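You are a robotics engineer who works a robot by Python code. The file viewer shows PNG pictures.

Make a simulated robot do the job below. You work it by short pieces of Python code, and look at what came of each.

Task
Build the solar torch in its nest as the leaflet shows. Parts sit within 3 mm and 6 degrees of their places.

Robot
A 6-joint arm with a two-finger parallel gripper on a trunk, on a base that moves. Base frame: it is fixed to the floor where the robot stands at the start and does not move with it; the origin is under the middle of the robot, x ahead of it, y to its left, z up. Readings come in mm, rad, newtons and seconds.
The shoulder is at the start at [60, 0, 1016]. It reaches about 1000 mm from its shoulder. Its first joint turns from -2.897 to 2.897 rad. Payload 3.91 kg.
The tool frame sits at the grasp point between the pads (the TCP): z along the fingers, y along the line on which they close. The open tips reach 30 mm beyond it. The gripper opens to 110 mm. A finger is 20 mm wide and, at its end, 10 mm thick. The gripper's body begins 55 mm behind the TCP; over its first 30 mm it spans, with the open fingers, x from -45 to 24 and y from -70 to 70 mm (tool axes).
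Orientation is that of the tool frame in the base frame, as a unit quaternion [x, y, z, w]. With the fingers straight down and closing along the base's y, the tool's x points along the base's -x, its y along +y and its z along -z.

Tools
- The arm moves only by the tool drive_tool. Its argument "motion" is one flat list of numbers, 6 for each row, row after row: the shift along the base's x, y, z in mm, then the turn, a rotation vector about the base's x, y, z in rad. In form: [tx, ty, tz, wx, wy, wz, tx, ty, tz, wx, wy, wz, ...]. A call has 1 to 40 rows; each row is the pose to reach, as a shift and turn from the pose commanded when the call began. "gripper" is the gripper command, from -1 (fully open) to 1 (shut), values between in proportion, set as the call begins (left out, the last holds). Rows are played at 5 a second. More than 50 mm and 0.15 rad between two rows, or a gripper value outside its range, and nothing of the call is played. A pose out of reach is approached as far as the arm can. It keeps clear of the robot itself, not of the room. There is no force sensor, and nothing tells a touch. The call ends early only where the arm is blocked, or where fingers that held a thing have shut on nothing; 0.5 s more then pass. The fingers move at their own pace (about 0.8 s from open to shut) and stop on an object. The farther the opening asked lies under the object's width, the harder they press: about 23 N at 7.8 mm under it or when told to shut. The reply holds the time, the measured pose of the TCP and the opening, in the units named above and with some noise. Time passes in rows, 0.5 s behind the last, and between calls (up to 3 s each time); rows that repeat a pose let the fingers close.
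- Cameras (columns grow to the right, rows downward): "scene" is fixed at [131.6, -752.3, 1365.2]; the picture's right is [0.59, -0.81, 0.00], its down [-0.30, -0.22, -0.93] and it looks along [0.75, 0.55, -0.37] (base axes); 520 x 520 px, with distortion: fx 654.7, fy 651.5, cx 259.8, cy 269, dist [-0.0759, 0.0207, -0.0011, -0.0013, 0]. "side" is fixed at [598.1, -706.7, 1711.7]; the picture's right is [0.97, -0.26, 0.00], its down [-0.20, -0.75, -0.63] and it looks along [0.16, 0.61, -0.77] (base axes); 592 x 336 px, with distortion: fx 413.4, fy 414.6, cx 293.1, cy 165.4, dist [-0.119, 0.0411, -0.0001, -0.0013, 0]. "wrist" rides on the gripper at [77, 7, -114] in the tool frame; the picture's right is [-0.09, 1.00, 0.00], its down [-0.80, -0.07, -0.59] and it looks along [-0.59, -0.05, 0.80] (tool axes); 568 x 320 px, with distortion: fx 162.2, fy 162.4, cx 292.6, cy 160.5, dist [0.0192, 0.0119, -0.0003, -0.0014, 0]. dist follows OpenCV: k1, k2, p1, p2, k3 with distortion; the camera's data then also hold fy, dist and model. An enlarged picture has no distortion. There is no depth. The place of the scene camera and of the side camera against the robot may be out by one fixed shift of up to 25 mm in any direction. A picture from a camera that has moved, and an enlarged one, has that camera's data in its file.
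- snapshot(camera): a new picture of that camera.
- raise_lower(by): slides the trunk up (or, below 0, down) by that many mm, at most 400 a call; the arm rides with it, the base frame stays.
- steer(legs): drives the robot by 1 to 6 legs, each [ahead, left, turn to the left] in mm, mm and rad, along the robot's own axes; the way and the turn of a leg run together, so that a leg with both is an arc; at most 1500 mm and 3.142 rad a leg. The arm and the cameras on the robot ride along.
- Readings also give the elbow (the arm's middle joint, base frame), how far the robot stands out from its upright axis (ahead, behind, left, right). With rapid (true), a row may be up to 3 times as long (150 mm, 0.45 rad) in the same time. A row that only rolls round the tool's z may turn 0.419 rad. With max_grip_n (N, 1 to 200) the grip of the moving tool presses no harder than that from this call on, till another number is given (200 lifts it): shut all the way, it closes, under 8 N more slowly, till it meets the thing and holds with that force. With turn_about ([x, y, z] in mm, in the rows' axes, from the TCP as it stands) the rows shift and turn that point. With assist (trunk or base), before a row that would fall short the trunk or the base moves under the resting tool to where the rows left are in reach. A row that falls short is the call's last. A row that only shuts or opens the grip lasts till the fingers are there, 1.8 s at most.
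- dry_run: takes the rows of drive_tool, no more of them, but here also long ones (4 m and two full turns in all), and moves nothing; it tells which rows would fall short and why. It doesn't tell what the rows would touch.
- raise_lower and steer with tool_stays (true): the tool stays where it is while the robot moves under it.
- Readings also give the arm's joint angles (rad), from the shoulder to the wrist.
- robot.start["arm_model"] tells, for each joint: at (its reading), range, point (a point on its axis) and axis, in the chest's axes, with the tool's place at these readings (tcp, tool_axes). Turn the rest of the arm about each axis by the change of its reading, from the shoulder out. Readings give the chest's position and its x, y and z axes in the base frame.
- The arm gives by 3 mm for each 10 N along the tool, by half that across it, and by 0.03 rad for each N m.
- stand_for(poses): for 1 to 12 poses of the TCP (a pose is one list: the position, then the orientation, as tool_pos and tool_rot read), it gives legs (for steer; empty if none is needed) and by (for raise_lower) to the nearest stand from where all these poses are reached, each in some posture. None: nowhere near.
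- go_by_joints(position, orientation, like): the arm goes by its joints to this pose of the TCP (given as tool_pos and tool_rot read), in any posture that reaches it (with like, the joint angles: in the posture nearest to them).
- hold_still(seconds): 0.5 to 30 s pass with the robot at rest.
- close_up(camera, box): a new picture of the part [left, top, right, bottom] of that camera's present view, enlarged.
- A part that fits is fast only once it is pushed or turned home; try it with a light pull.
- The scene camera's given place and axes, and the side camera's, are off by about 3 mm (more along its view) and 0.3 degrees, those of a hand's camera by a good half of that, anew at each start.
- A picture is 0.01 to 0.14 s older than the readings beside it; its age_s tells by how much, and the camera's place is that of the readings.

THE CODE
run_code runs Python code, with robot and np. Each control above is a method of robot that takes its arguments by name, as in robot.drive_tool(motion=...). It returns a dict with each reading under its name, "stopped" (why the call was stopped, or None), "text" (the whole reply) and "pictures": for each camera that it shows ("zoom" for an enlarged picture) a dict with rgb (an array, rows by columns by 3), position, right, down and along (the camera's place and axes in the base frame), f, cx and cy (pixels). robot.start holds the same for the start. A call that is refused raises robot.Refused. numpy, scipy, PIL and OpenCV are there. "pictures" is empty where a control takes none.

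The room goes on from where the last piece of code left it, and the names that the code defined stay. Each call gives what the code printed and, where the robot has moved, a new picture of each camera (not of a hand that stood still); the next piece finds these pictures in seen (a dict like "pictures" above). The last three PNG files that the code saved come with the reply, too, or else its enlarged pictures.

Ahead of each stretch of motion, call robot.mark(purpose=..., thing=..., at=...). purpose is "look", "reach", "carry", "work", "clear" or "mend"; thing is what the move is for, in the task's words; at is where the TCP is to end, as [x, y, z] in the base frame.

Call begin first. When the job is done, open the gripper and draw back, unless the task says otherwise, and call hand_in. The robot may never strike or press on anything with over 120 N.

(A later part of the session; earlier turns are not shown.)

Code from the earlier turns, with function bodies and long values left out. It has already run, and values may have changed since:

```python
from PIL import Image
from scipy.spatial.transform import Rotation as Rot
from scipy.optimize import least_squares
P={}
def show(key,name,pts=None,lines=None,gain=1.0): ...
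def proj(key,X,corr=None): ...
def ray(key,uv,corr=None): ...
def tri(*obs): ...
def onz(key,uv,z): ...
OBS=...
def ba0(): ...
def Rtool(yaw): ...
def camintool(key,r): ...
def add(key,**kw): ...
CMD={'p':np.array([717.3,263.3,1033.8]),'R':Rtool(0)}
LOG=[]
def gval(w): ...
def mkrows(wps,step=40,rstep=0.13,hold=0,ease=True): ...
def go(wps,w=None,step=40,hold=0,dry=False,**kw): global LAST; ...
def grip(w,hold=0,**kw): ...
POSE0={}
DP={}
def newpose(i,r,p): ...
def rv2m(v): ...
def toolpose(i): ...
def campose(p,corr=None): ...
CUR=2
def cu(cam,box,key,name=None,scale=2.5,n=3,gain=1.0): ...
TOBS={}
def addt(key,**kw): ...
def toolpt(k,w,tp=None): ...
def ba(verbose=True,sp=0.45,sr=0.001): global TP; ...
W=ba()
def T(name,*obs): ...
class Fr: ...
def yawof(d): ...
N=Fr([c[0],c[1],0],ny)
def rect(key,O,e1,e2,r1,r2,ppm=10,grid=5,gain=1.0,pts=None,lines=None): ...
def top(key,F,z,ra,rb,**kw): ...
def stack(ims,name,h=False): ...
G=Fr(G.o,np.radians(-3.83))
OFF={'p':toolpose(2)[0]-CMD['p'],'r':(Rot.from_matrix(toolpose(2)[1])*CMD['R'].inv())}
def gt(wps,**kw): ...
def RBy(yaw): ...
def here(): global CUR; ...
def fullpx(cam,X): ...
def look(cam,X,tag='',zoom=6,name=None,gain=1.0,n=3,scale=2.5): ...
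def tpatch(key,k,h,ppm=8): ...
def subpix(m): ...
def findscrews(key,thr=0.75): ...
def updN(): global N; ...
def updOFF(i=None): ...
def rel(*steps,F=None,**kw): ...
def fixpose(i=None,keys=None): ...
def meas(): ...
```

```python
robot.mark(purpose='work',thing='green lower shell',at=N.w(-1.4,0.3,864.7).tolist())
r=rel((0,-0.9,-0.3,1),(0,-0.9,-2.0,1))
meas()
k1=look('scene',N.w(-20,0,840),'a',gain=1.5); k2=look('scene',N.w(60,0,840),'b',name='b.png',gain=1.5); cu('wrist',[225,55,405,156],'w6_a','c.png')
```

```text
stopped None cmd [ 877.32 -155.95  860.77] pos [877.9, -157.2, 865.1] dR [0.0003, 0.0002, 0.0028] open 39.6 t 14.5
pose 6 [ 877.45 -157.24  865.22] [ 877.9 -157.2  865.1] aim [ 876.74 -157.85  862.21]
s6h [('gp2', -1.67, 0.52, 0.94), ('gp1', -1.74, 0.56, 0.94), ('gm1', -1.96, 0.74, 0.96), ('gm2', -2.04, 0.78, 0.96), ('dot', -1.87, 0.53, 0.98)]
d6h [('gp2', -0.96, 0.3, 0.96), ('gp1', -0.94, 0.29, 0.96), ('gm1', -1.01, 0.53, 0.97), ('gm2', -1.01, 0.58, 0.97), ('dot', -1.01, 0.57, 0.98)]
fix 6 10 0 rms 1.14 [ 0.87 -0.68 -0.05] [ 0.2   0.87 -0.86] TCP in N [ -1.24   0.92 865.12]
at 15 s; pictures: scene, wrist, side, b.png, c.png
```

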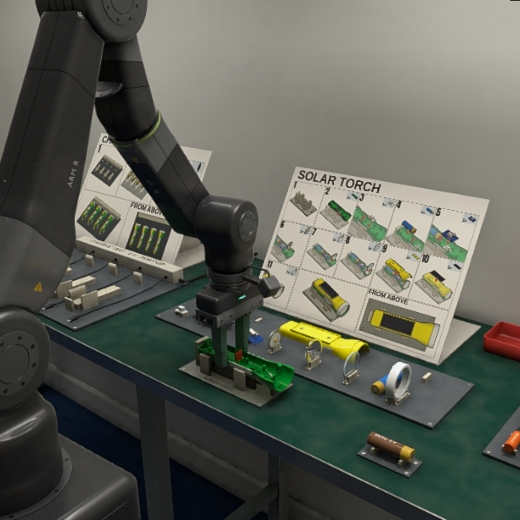

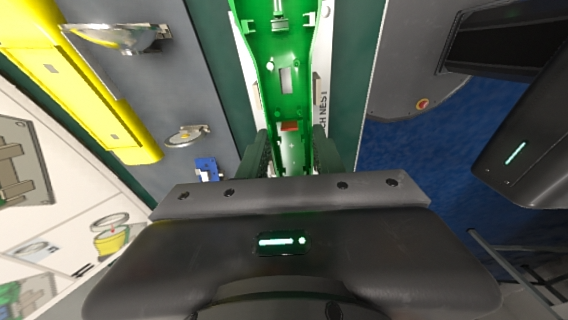

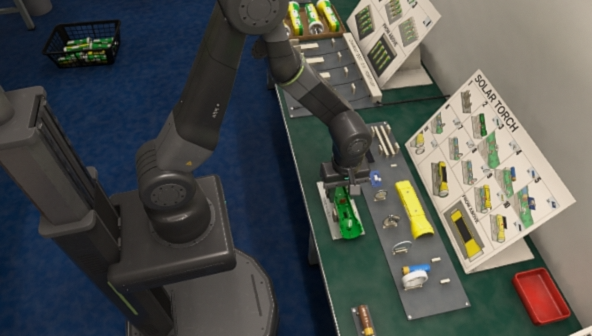

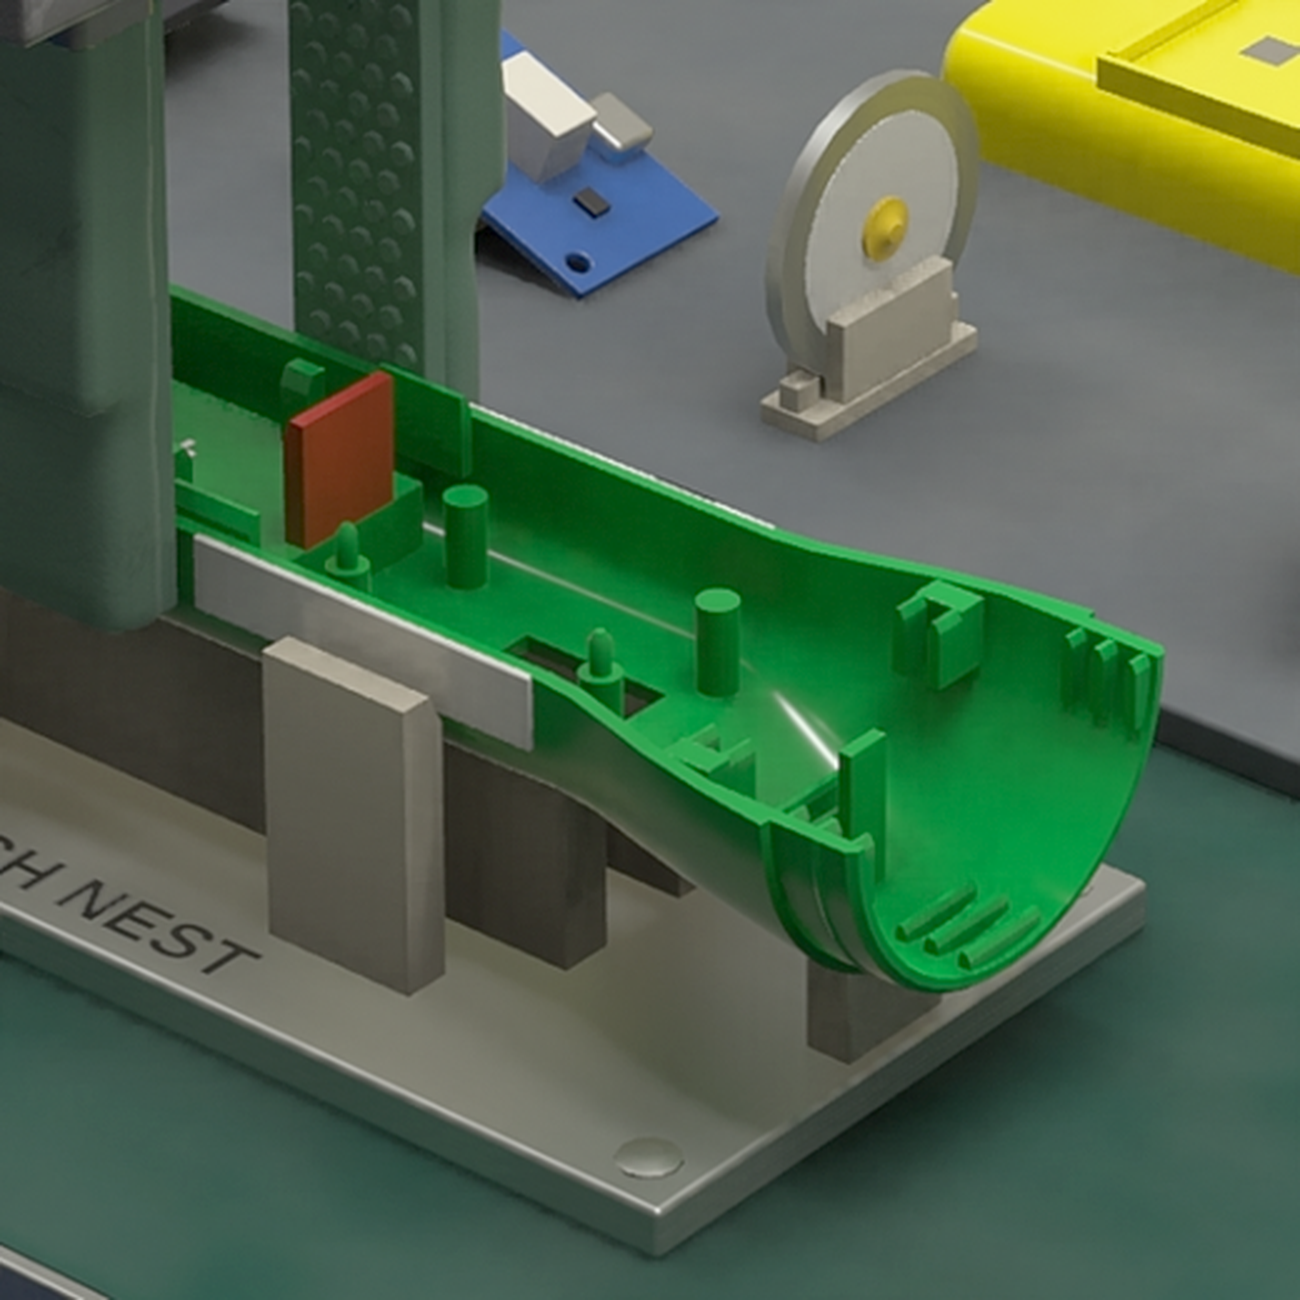

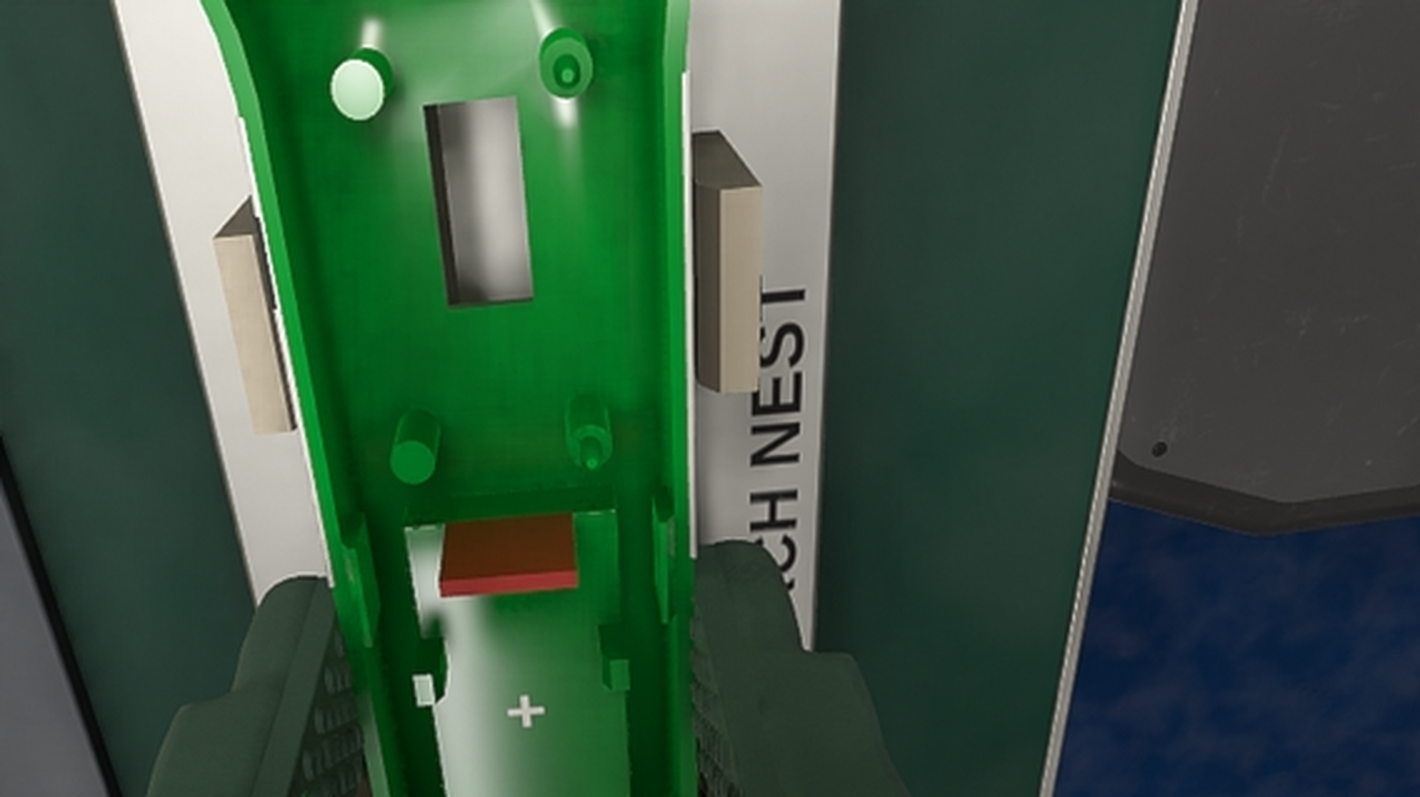

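```python
add('w6_a',np4=(761,186),np3=(758,390),np8=(214,238),np7=(256,433))
add('w2_a',b1=(982,441),b2=(1031,437),b3=(1021,512),b4=(976,517),bf1=(950,377),bf2=(1041,369),bf3=(1023,527))
add('s_a',b1=(230,429),b2=(199,442),b3=(153,423),b4=(183,411),bf1=(273,477),bf2=(219,498),bf3=(118,459))
W.update(ba(sp=0.6,verbose=False)); updN()
for k in ['b1','b2','b3','b4','bf1','bf2','bf3']: print(k,N.l(W[k]))
c=np.mean([W['b%d'%i] for i in range(1,5)],0); B=Fr([c[0],c[1],0],N.yaw); zb=c[2]; zf=np.mean([W['bf%d'%i][2] for i in range(1,4)])
stack([top('w2_a',B,zb,(-18,18),(-12,12),ppm=20),top('w2_a',B,zf,(-18,18),(-12,12),ppm=20)],'a.png',h=True)
k=look('scene',c,'btn',n=6)
stack([rect('s_a',B.w(0,-4,0),B.R[:,0],[0,0,1],(-18,18),(800,826),ppm=20,gain=1.8),rect('s4a',B.w(0,-4,0),B.R[:,0],[0,0,1],(-18,18),(800,826),ppm=20,gain=1.8)],'b.png',h=True)
cu('scene',[340,185,427,272],'leaf3',n=6); im=Image.fromarray(P['leaf3']['rgb']).crop((30,40,500,400)); im.resize((im.width*3,im.height*3),Image.LANCZOS).save('c.png')
```

```text
rms 0.740992943711916
scene [12.58 -1.01 -0.23] [3.89 0.25 5.53]
side [10.   -3.86 -4.02] [ 0.6  -2.13 -2.93]
wrist [-1.7   1.5  -0.15] [-2.86  0.95  0.35]
TP [ 23.2  -64.21  25.14  45.81  24.61   6.51 -88.12   9.32  29.8    0.89]
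1 [-0.72  0.03 -0.34] [-0.11  0.43  0.14] cam-true [ 0.34 -0.07  0.8 ] read-true [ 1.1   0.02 -0.12] true-cmd [-364.2   244.28   93.32] [   -1.87    -2.06 -1503.99]
2 [-0.02  0.12 -0.4 ] [-0.81 -0.98  0.65] cam-true [ 0.45 -0.29  0.31] read-true [-0.4   0.06  0.5 ] true-cmd [ 0.3  -0.06  2.6 ] [ 0.47 -2.43 -2.94]
3 [-0.44  0.37 -0.11] [-1.13 -0.49 -1.03] cam-true [ 0.63 -0.42 -0.02] read-true [ 0.26 -0.33  0.24] true-cmd [ 0.71 -0.24  3.26] [ 0.75 -2.18 -0.21]
4 [0.17 0.26 0.95] [ 0.53  0.85 -0.06] cam-true [-0.52 -0.37 -0.89] read-true [ 0.17 -0.15 -1.01] true-cmd [-0.81 -1.73  1.44] [2.01 2.56 2.9 ]
5 [ 0.39 -0.37  0.05] [ 1.16  1.22 -0.61] cam-true [-0.4   0.25 -0.11] read-true [-0.37  0.48  0.01] true-cmd [ 0.55 -1.57  2.42] [1.71 2.53 2.49]
6 [ 0.57 -0.43  0.03] [ 0.87  0.73 -0.39] cam-true [-0.79  0.41  0.03] read-true [-0.34  0.45 -0.09] true-cmd [ 0.92 -1.7   4.42] [1.51 1.01 2.77]
N [ 877.37 -158.95  840.05] -3.7360771700987807
b1 [-229.39  113.21  822.61]
b2 [-229.61  106.27  822.48]
b3 [-241.26  106.47  822.61]
b4 [-241.13  113.08  822.77]
bf1 [-222.85  116.35  814.4 ]
bf2 [-222.72  103.64  815.  ]
bf3 [-247.72  103.51  815.05]
at 15 s; pictures: a.png, b.png, c.png
```

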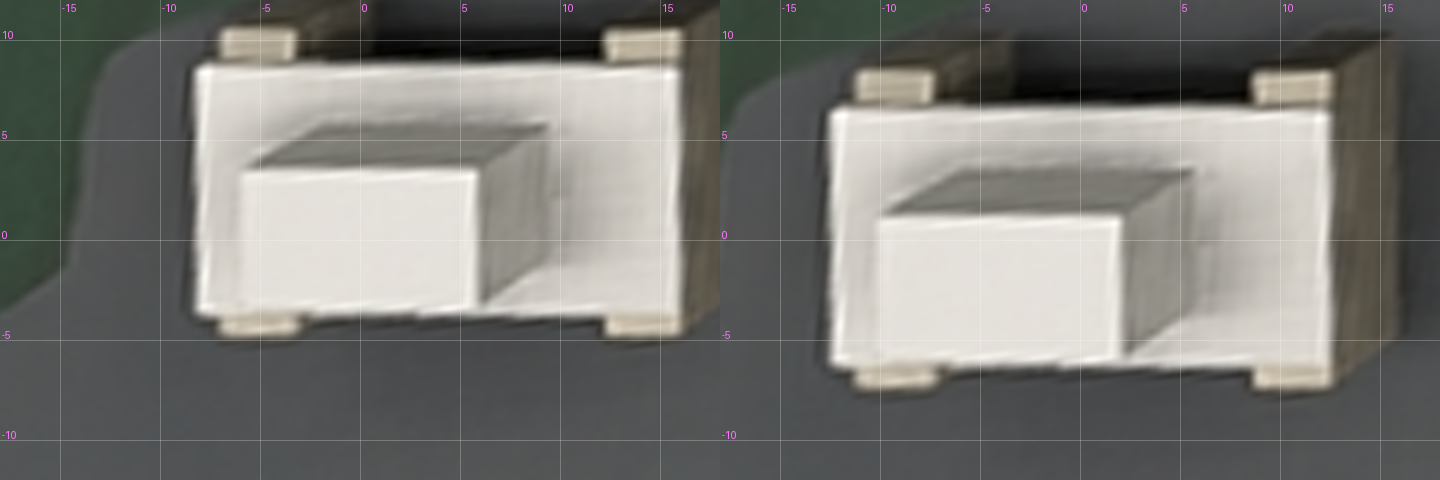

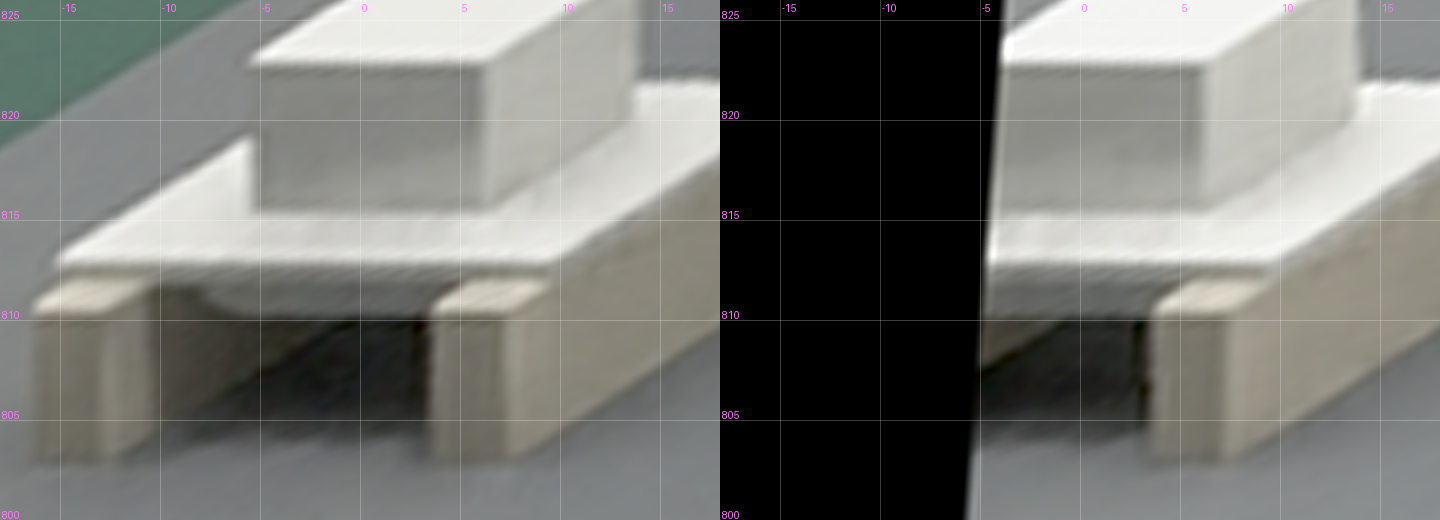

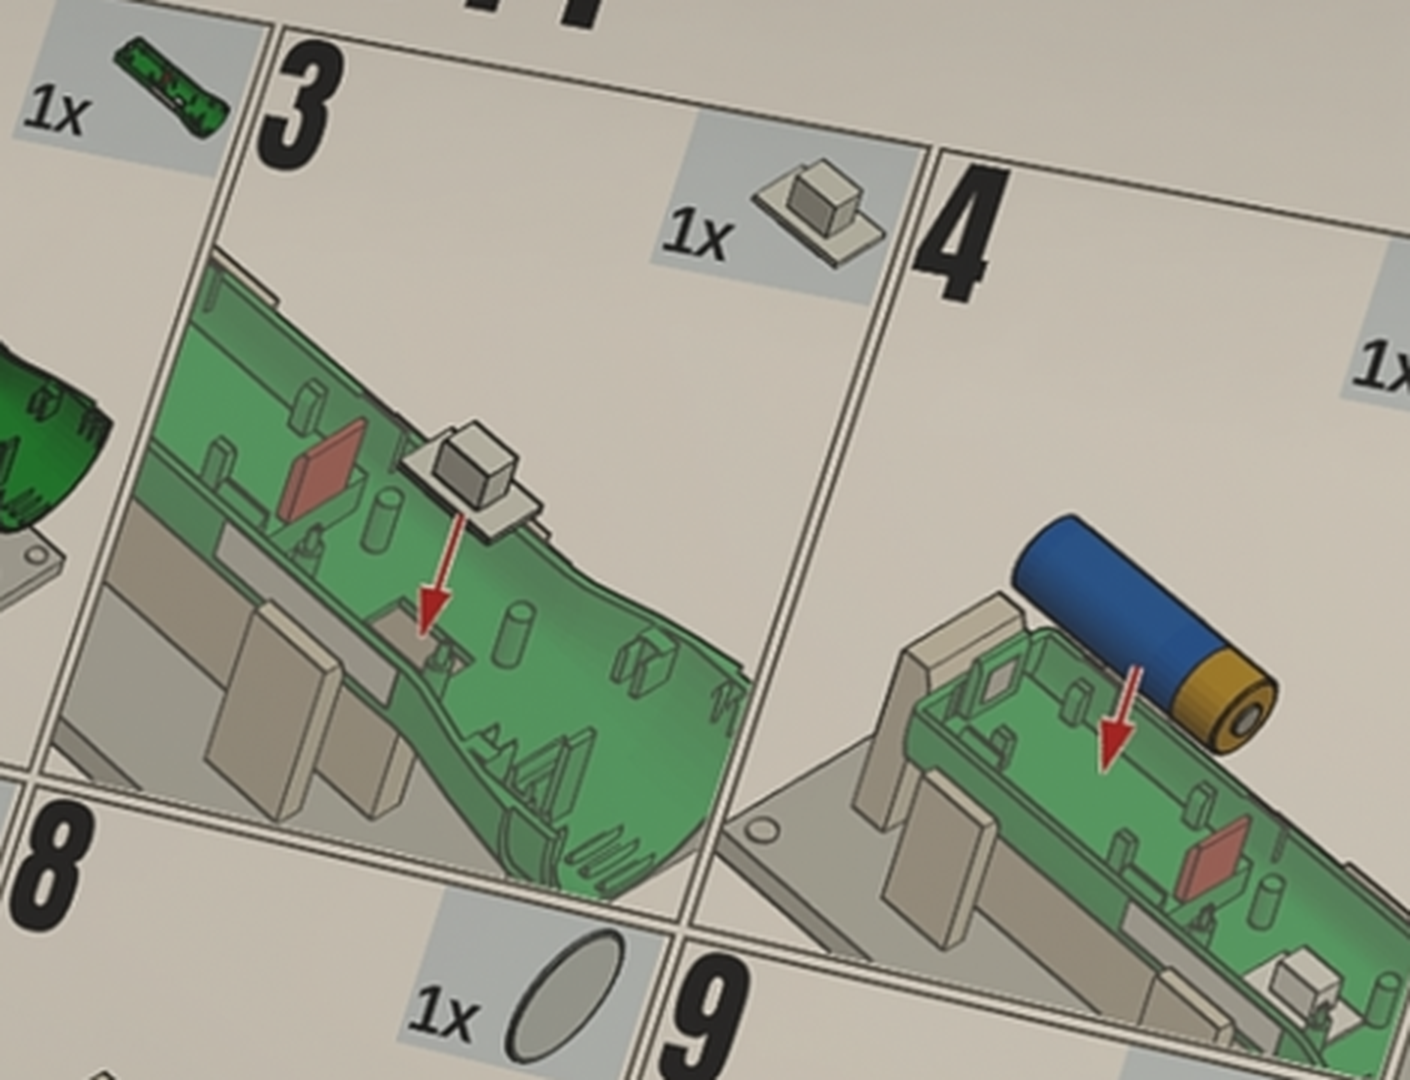

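```python
robot.mark(purpose='clear',thing='green lower shell',at=N.w(-1,0,900).tolist())
r=rel((0,0,1.5),w=50)
p0=N.w(-1.3,0.8,865)
OFF['p']=np.array([0.5,-0.3,2.6]); OFF['r']=Rot.from_rotvec([0.001,-0.001,0])
robot.mark(purpose='reach',thing='white slider',at=B.w(-3,0,846.2).tolist())
r=gt([(p0+[0,1.2,30],None,16),(p0+[25,45,42],None,35),(B.w(5,-5,885),RBy(N.yaw),40),(B.w(-3,0,862),None,12)])
meas()
cu('wrist',[240,95,340,151],'w%d_a'%CUR,'a.png'); cu('wrist',[160,20,340,121],'w%d_b'%CUR,'b.png'); print(CUR,B.l(toolpose(CUR)[0]))
```

```text
stopped None cmd [ 877.32 -155.95  862.27] pos [877.3, -157.4, 863.6] dR [0.0018, 0.0016, 0.0028] open 49.6 t 15.4
stopped None cmd [1001.92   72.04  859.4 ] pos [1002.2, 71.6, 860.4] dR [-0.0017, 0.0019, 0.003] open 49.6 t 18.4
pose 7 [1001.73   72.91  860.41] [1002.2   71.6  860.4] aim [1002.42   71.74  862.  ]
s7h [('gp2', -0.88, 0.97, 0.96), ('gp1', -0.97, 1.0, 0.97), ('gm1', -1.17, 1.02, 0.97), ('gm2', -1.31, 1.07, 0.97), ('dot', -1.0, 0.88, 0.99)]
d7h [('gp2', -0.05, 0.83, 0.98), ('gp1', -0.01, 0.83, 0.99), ('gm2', -0.05, 0.88, 0.99), ('dot', -0.07, 0.87, 0.98)]
fix 7 9 0 rms 1.11 [-0.11 -0.99 -0.35] [ 0.03  0.09 -0.78] TCP in N [-237.84  109.23  860.05]
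7 [ -2.49  -0.53 860.05]
at 18 s; pictures: scene, wrist, side, a.png, b.png
```

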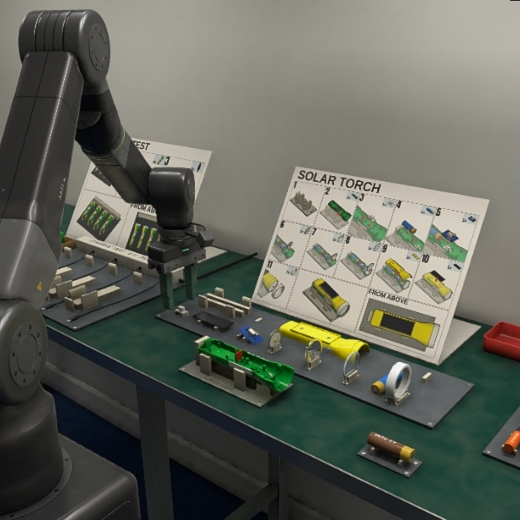

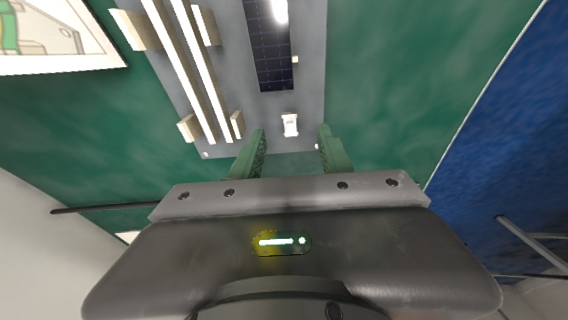

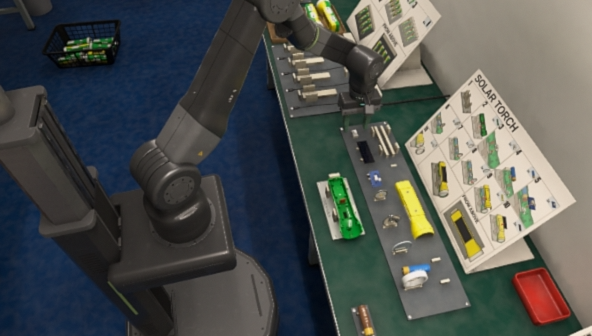

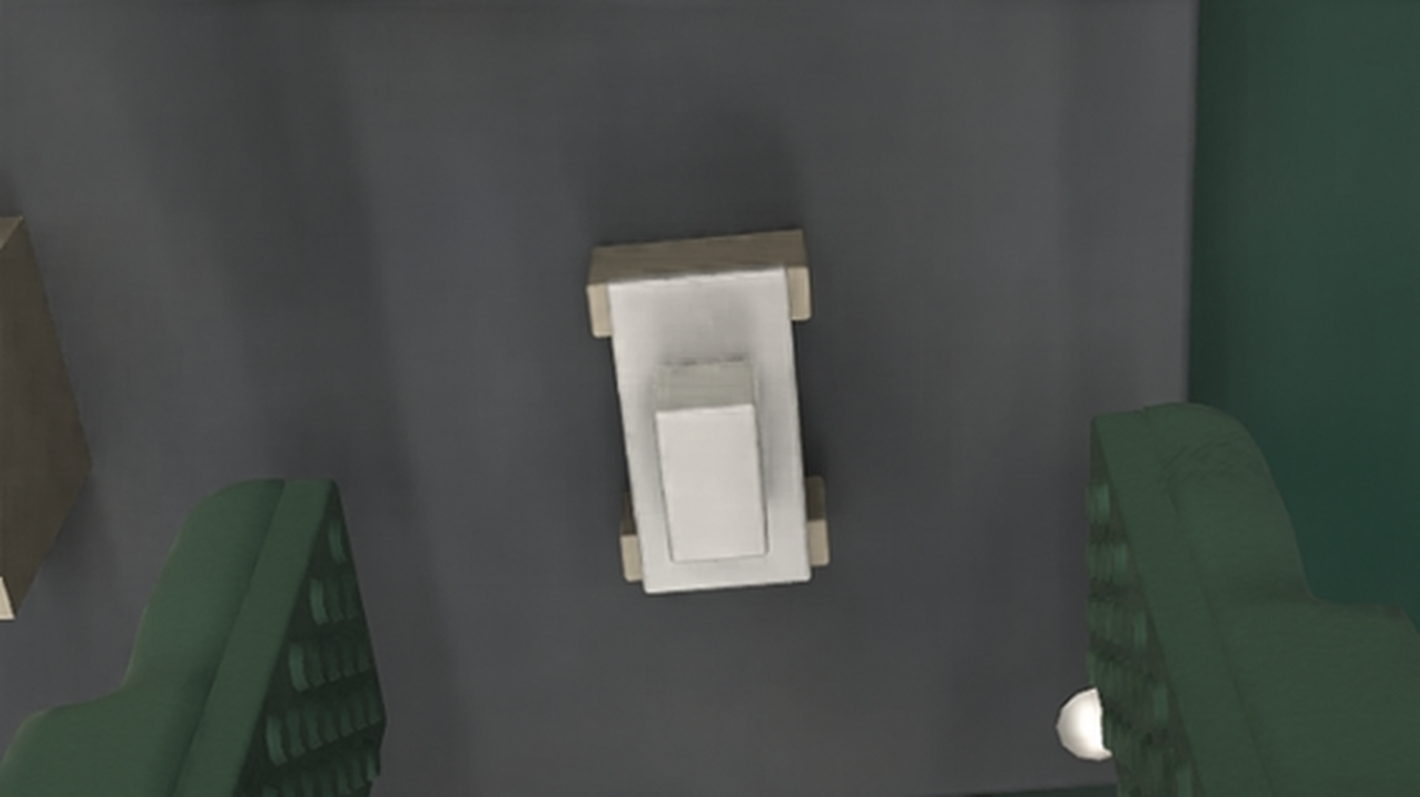

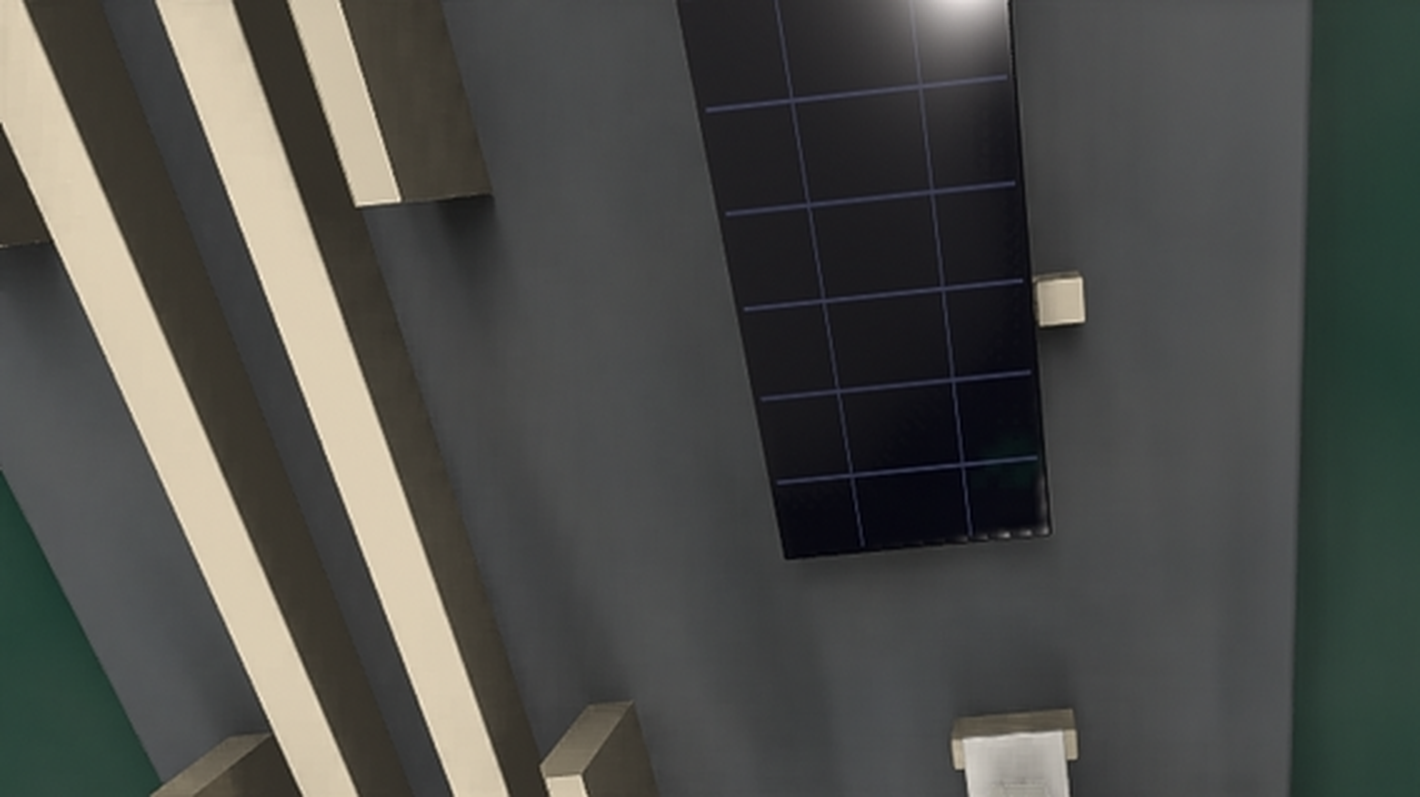

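```python
add('w7_a',b1=(656,411),b2=(753,403),b3=(766,553),b4=(672,560),bf1=(607,284),bf2=(786,267),bf3=(810,579)); addt('w7_a',fm=(333,479),fp=(1093,417))
add('w7_b',pan1=(1052,535),pan2=(785,559),gp3=(401,202),gp2=(581,774))
W.update(ba(sp=0.6,verbose=True)); updN()
c=np.mean([W['b%d'%i] for i in range(1,5)],0); B=Fr([c[0],c[1],0],N.yaw); zb=c[2]; zf=np.mean([W['bf%d'%i][2] for i in range(1,4)])
print(B.l(toolpose(7)[0]),zb,zf,np.degrees(yawof(W['bf2']-W['bf3'])))
look('scene',N.w(-10,0,840),'a',name='a.png',gain=1.5,n=5); look('scene',N.w(55,0,840),'b',name='b.png',gain=1.5,n=5); look('side',N.w(45,0,840),'a',name='c.png',gain=1.3,n=5);look('side',N.w(-10,0,840),'b',n=5)
```

```text
res w2_c post2 [-0.39  2.67]
  res d4a h_stepL [-1.67 -5.04]
  res s_nest np8 [1.36 3.6 ]
  res s_g gp4 [-2.9  -1.32]
  res w3_b pan3 [3.74 0.52]
  tres w2_f gm1 [-2.28 -1.49]
  tres d2_f fm [-2.73 -1.37]
  tres d2_f fmb [-0.71 -5.03]
rms 0.7605097325734657
scene [12.31 -1.75  0.36] [ 3.74 -0.12  5.38]
side [10.3  -4.09 -3.43] [ 0.37 -2.5  -3.02]
wrist [-1.54  1.49 -0.23] [-3.13  1.3   0.24]
TP [ 23.32 -64.26  25.16  45.83  24.74   6.53 -88.21   9.32  29.8    0.92]
2 [-0.    0.27 -0.31] [-1.34 -0.96  0.9 ] cam-true [ 0.43 -0.45  0.21] read-true [-0.42 -0.1   0.4 ] true-cmd [0.32 0.1  2.7 ] [-0.06 -2.41 -2.68]
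3 [-0.44  0.51 -0.05] [-1.56 -0.55 -0.88] cam-true [ 0.62 -0.56 -0.08] read-true [ 0.26 -0.46  0.18] true-cmd [ 0.72 -0.1   3.32] [ 0.32 -2.25 -0.06]
4 [0.21 0.31 1.02] [ 0.14  0.91 -0.1 ] cam-true [-0.56 -0.42 -0.96] read-true [ 0.13 -0.2  -1.08] true-cmd [-0.77 -1.68  1.51] [1.62 2.62 2.86]
5 [ 0.42 -0.32  0.11] [ 0.93  1.2  -0.58] cam-true [-0.43  0.2  -0.17] read-true [-0.41  0.43 -0.05] true-cmd [ 0.58 -1.52  2.48] [1.48 2.51 2.51]
6 [ 0.6  -0.38  0.09] [ 0.65  0.71 -0.37] cam-true [-0.82  0.36 -0.03] read-true [-0.37  0.4  -0.15] true-cmd [ 0.95 -1.65  4.48] [1.3  0.99 2.8 ]
7 [-0.03 -0.48 -0.32] [ 1.92 -0.01 -0.41] cam-true [-0.21  1.13  0.33] read-true [ 0.26 -0.17  0.31] true-cmd [ 0.02 -0.27  0.69] [1.32 2.7  3.51]
N [ 877.36 -158.98  840.11] -3.7137086562501906
[ -3.04  -0.43 860.09] 822.7008319508557 814.8703922224225 -3.6726314165418272
at 18 s; pictures: a.png, b.png, c.png
```

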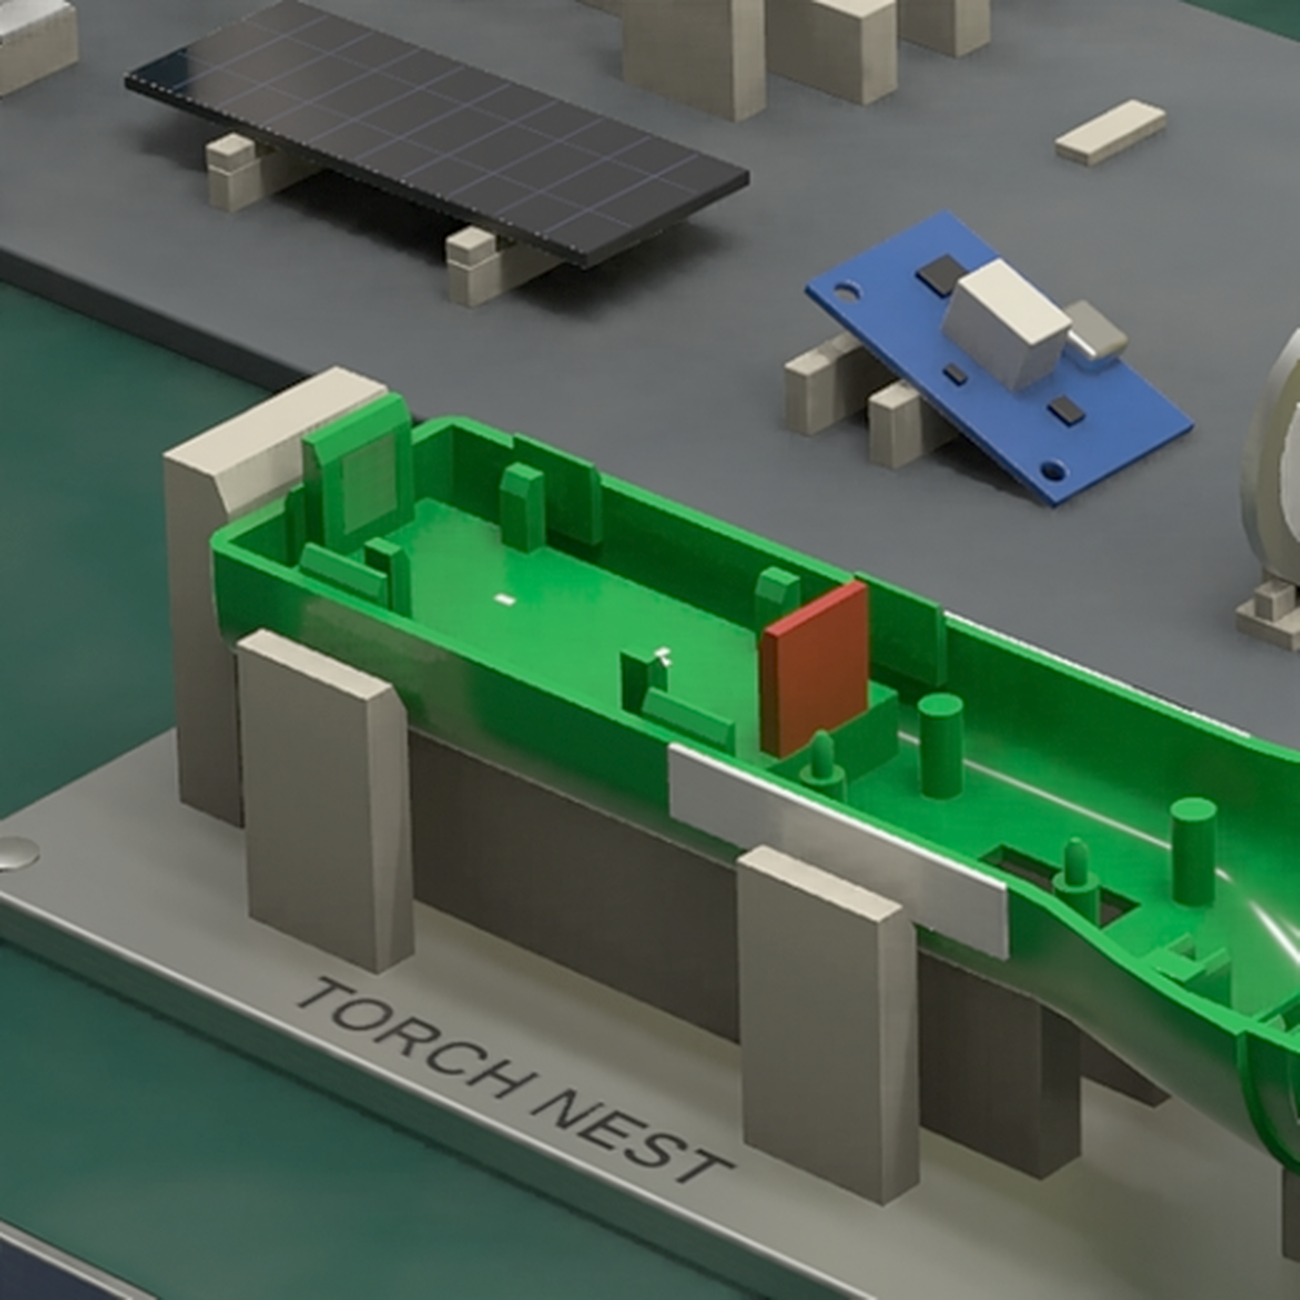

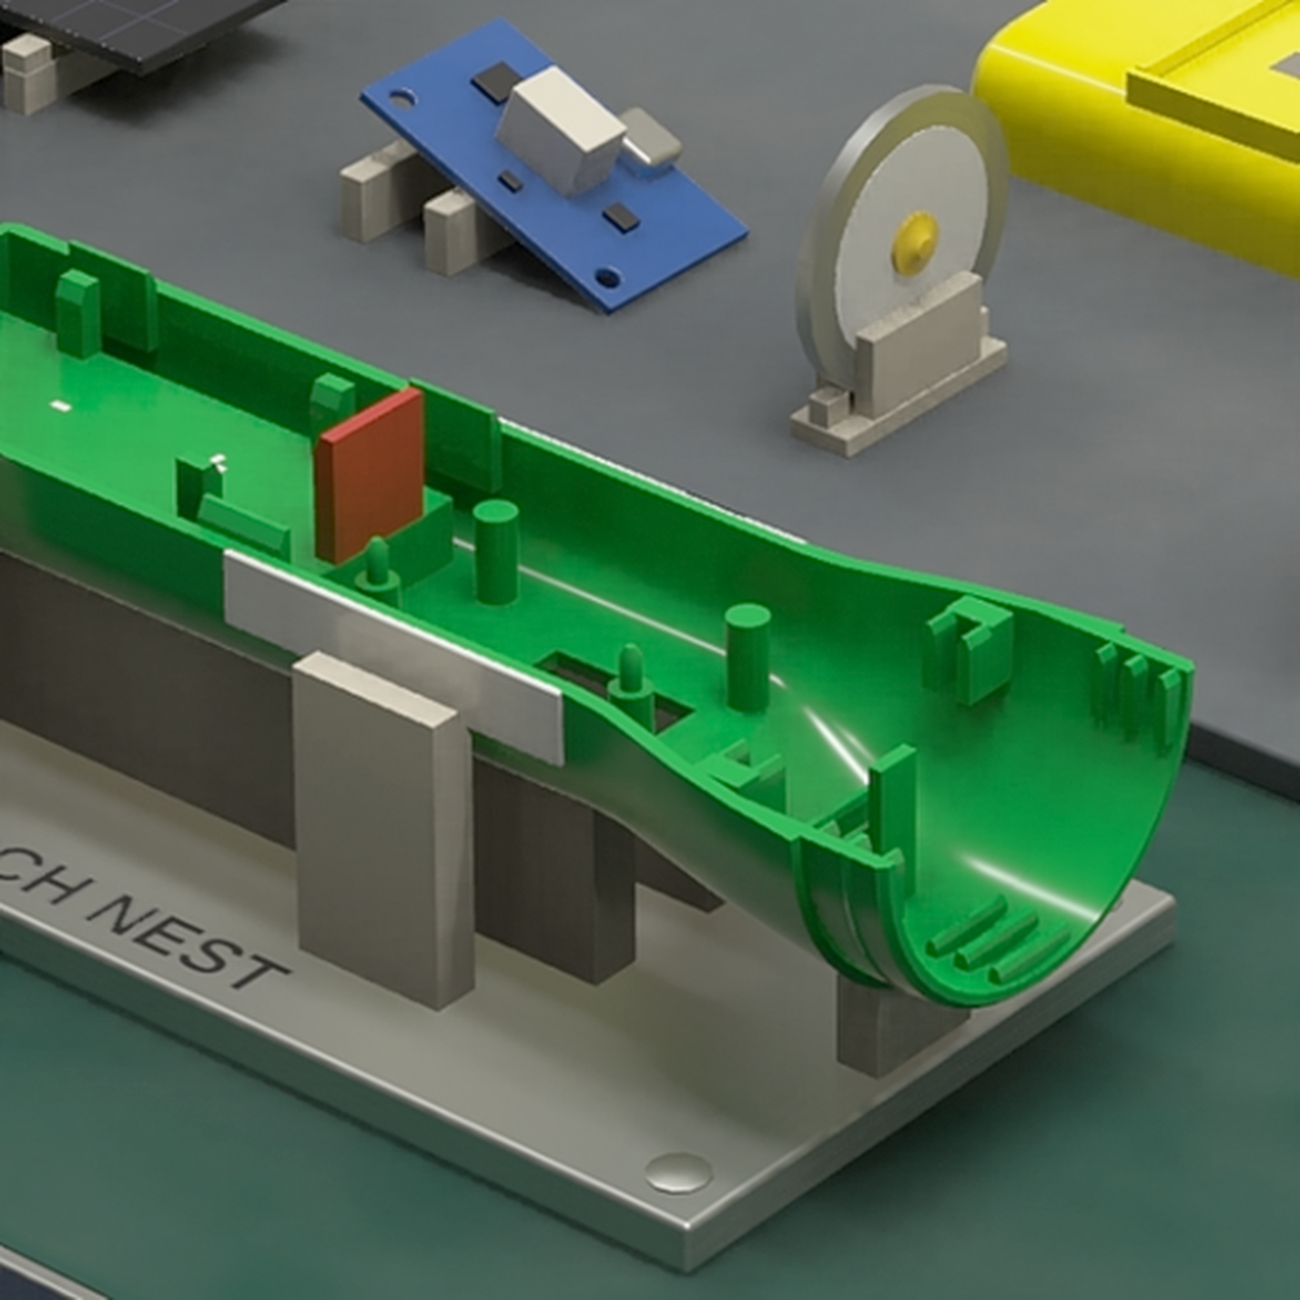

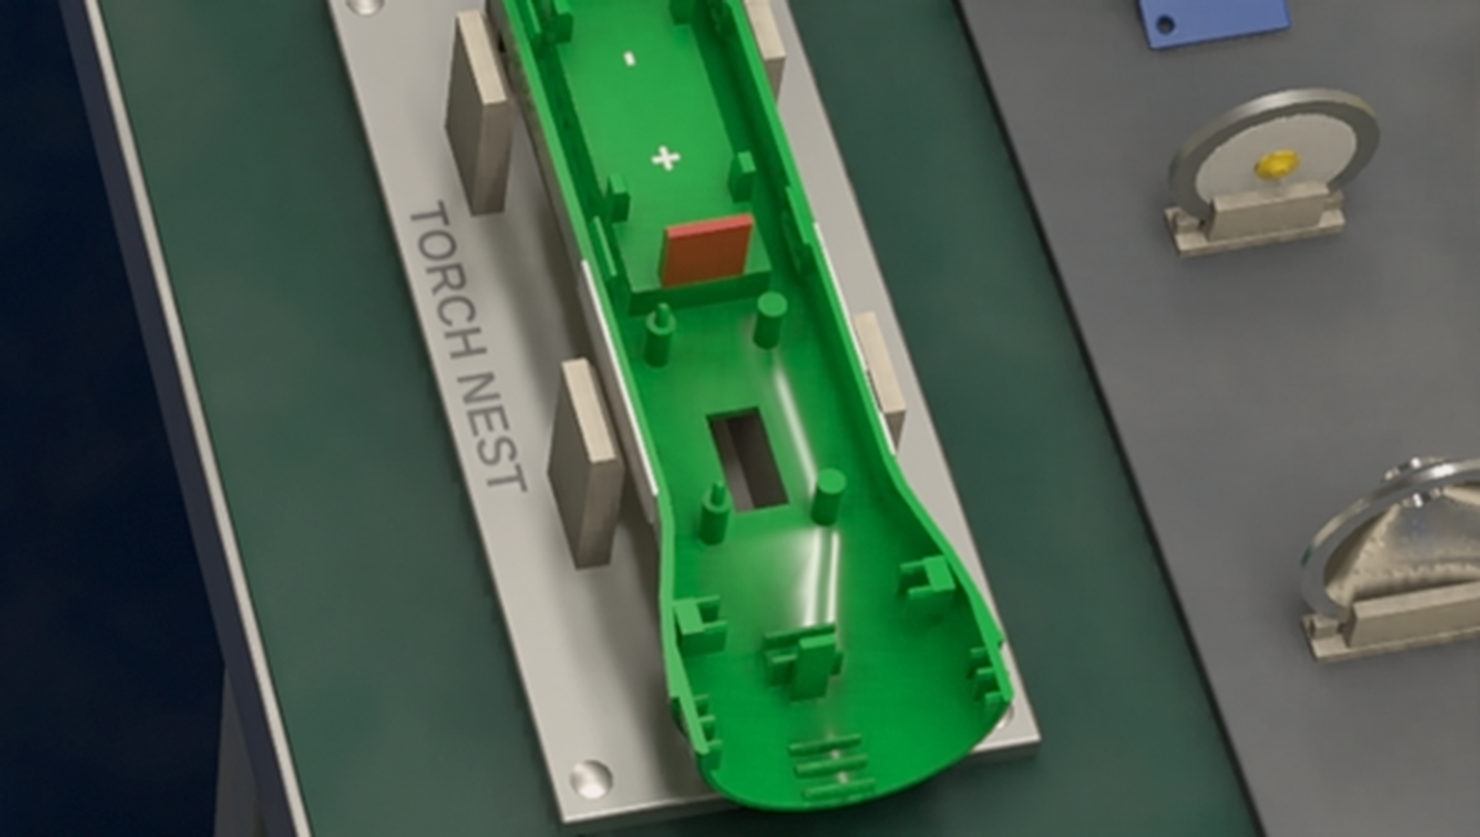

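```python
del OBS['h_stepL']; OBS['np8']=[o for o in OBS['np8'] if o[0]!='s_nest']
add('s7a',n_minus=(504.5,599),n_post1=(940,705),n_post2=(1193,809)); add('s7b',n_post1=(496,511),n_post2=(748,615),n_stepR=(1126,626))
add('d7a',n_minus=(629,58),n_post1=(772,304),n_post2=(831,481),n_stepR=(1004,642))
SL={'minus':(-128.7,-0.35,-5.93),'post1':(-72.62,9.78,-3.92),'post2':(-36.6,9.78,-3.92),'stepR':(0,28.12,0),'plus':(-106.77,0.4,-5.93)}
def fitframe(pairs):
    def res(x):
        F=Fr(x[:3],x[3]); return np.concatenate([F.w(l)-w for l,w in pairs])
    s=least_squares(res,np.r_[pairs[0][1],N.yaw]); F=Fr(s.x[:3],s.x[3]); print('frame in N',N.l(F.o),np.degrees(F.yaw-N.yaw),'res',np.abs(s.fun).max()); return F
S=fitframe([(SL[k],tri(*OBS['n_'+k])[0]) for k in ['minus','post1','post2','stepR']])
r=rel((0,0.1,-14.0),step=3.5,w=20)
meas(); print(B.l(toolpose(CUR)[0]))
cu('wrist',[240,95,340,151],'w%d_a'%CUR,'a.png'); look('scene',B.w(0,0,830),'a',name='b.png',gain=1.6)
```

```text
frame in N [ 95.83   0.63 845.17] -0.1920125586942326 res 0.724338704647721
stopped None cmd [1002.02   72.04  845.4 ] pos [1001.6, 71.3, 845.8] dR [-0.0031, 0.0034, 0.003] open 19.8 t 19.7
pose 8 [1001.73   70.48  845.88] [1001.6   71.3  845.8] aim [1002.52   71.74  848.  ]
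s8h [('gp2', -0.33, -0.93, 0.94), ('gp1', -0.39, -0.91, 0.97), ('gm1', -0.45, -0.87, 0.96), ('gm2', -0.49, -0.84, 0.98), ('dot', -0.34, -0.97, 0.99)]
d8h [('gp2', -0.15, -1.59, 0.98), ('gp1', -0.18, -1.6, 0.99), ('gm2', -0.13, -1.57, 0.99), ('dot', -0.21, -1.58, 0.98)]
fix 8 9 0 rms 0.9 [0.58 0.27 0.84] [-0.21  0.23 -0.5 ] TCP in N [-237.75  109.72  846.68]
[ -2.45  -0.09 846.68]
at 20 s; pictures: scene, wrist, side, a.png, b.png
```

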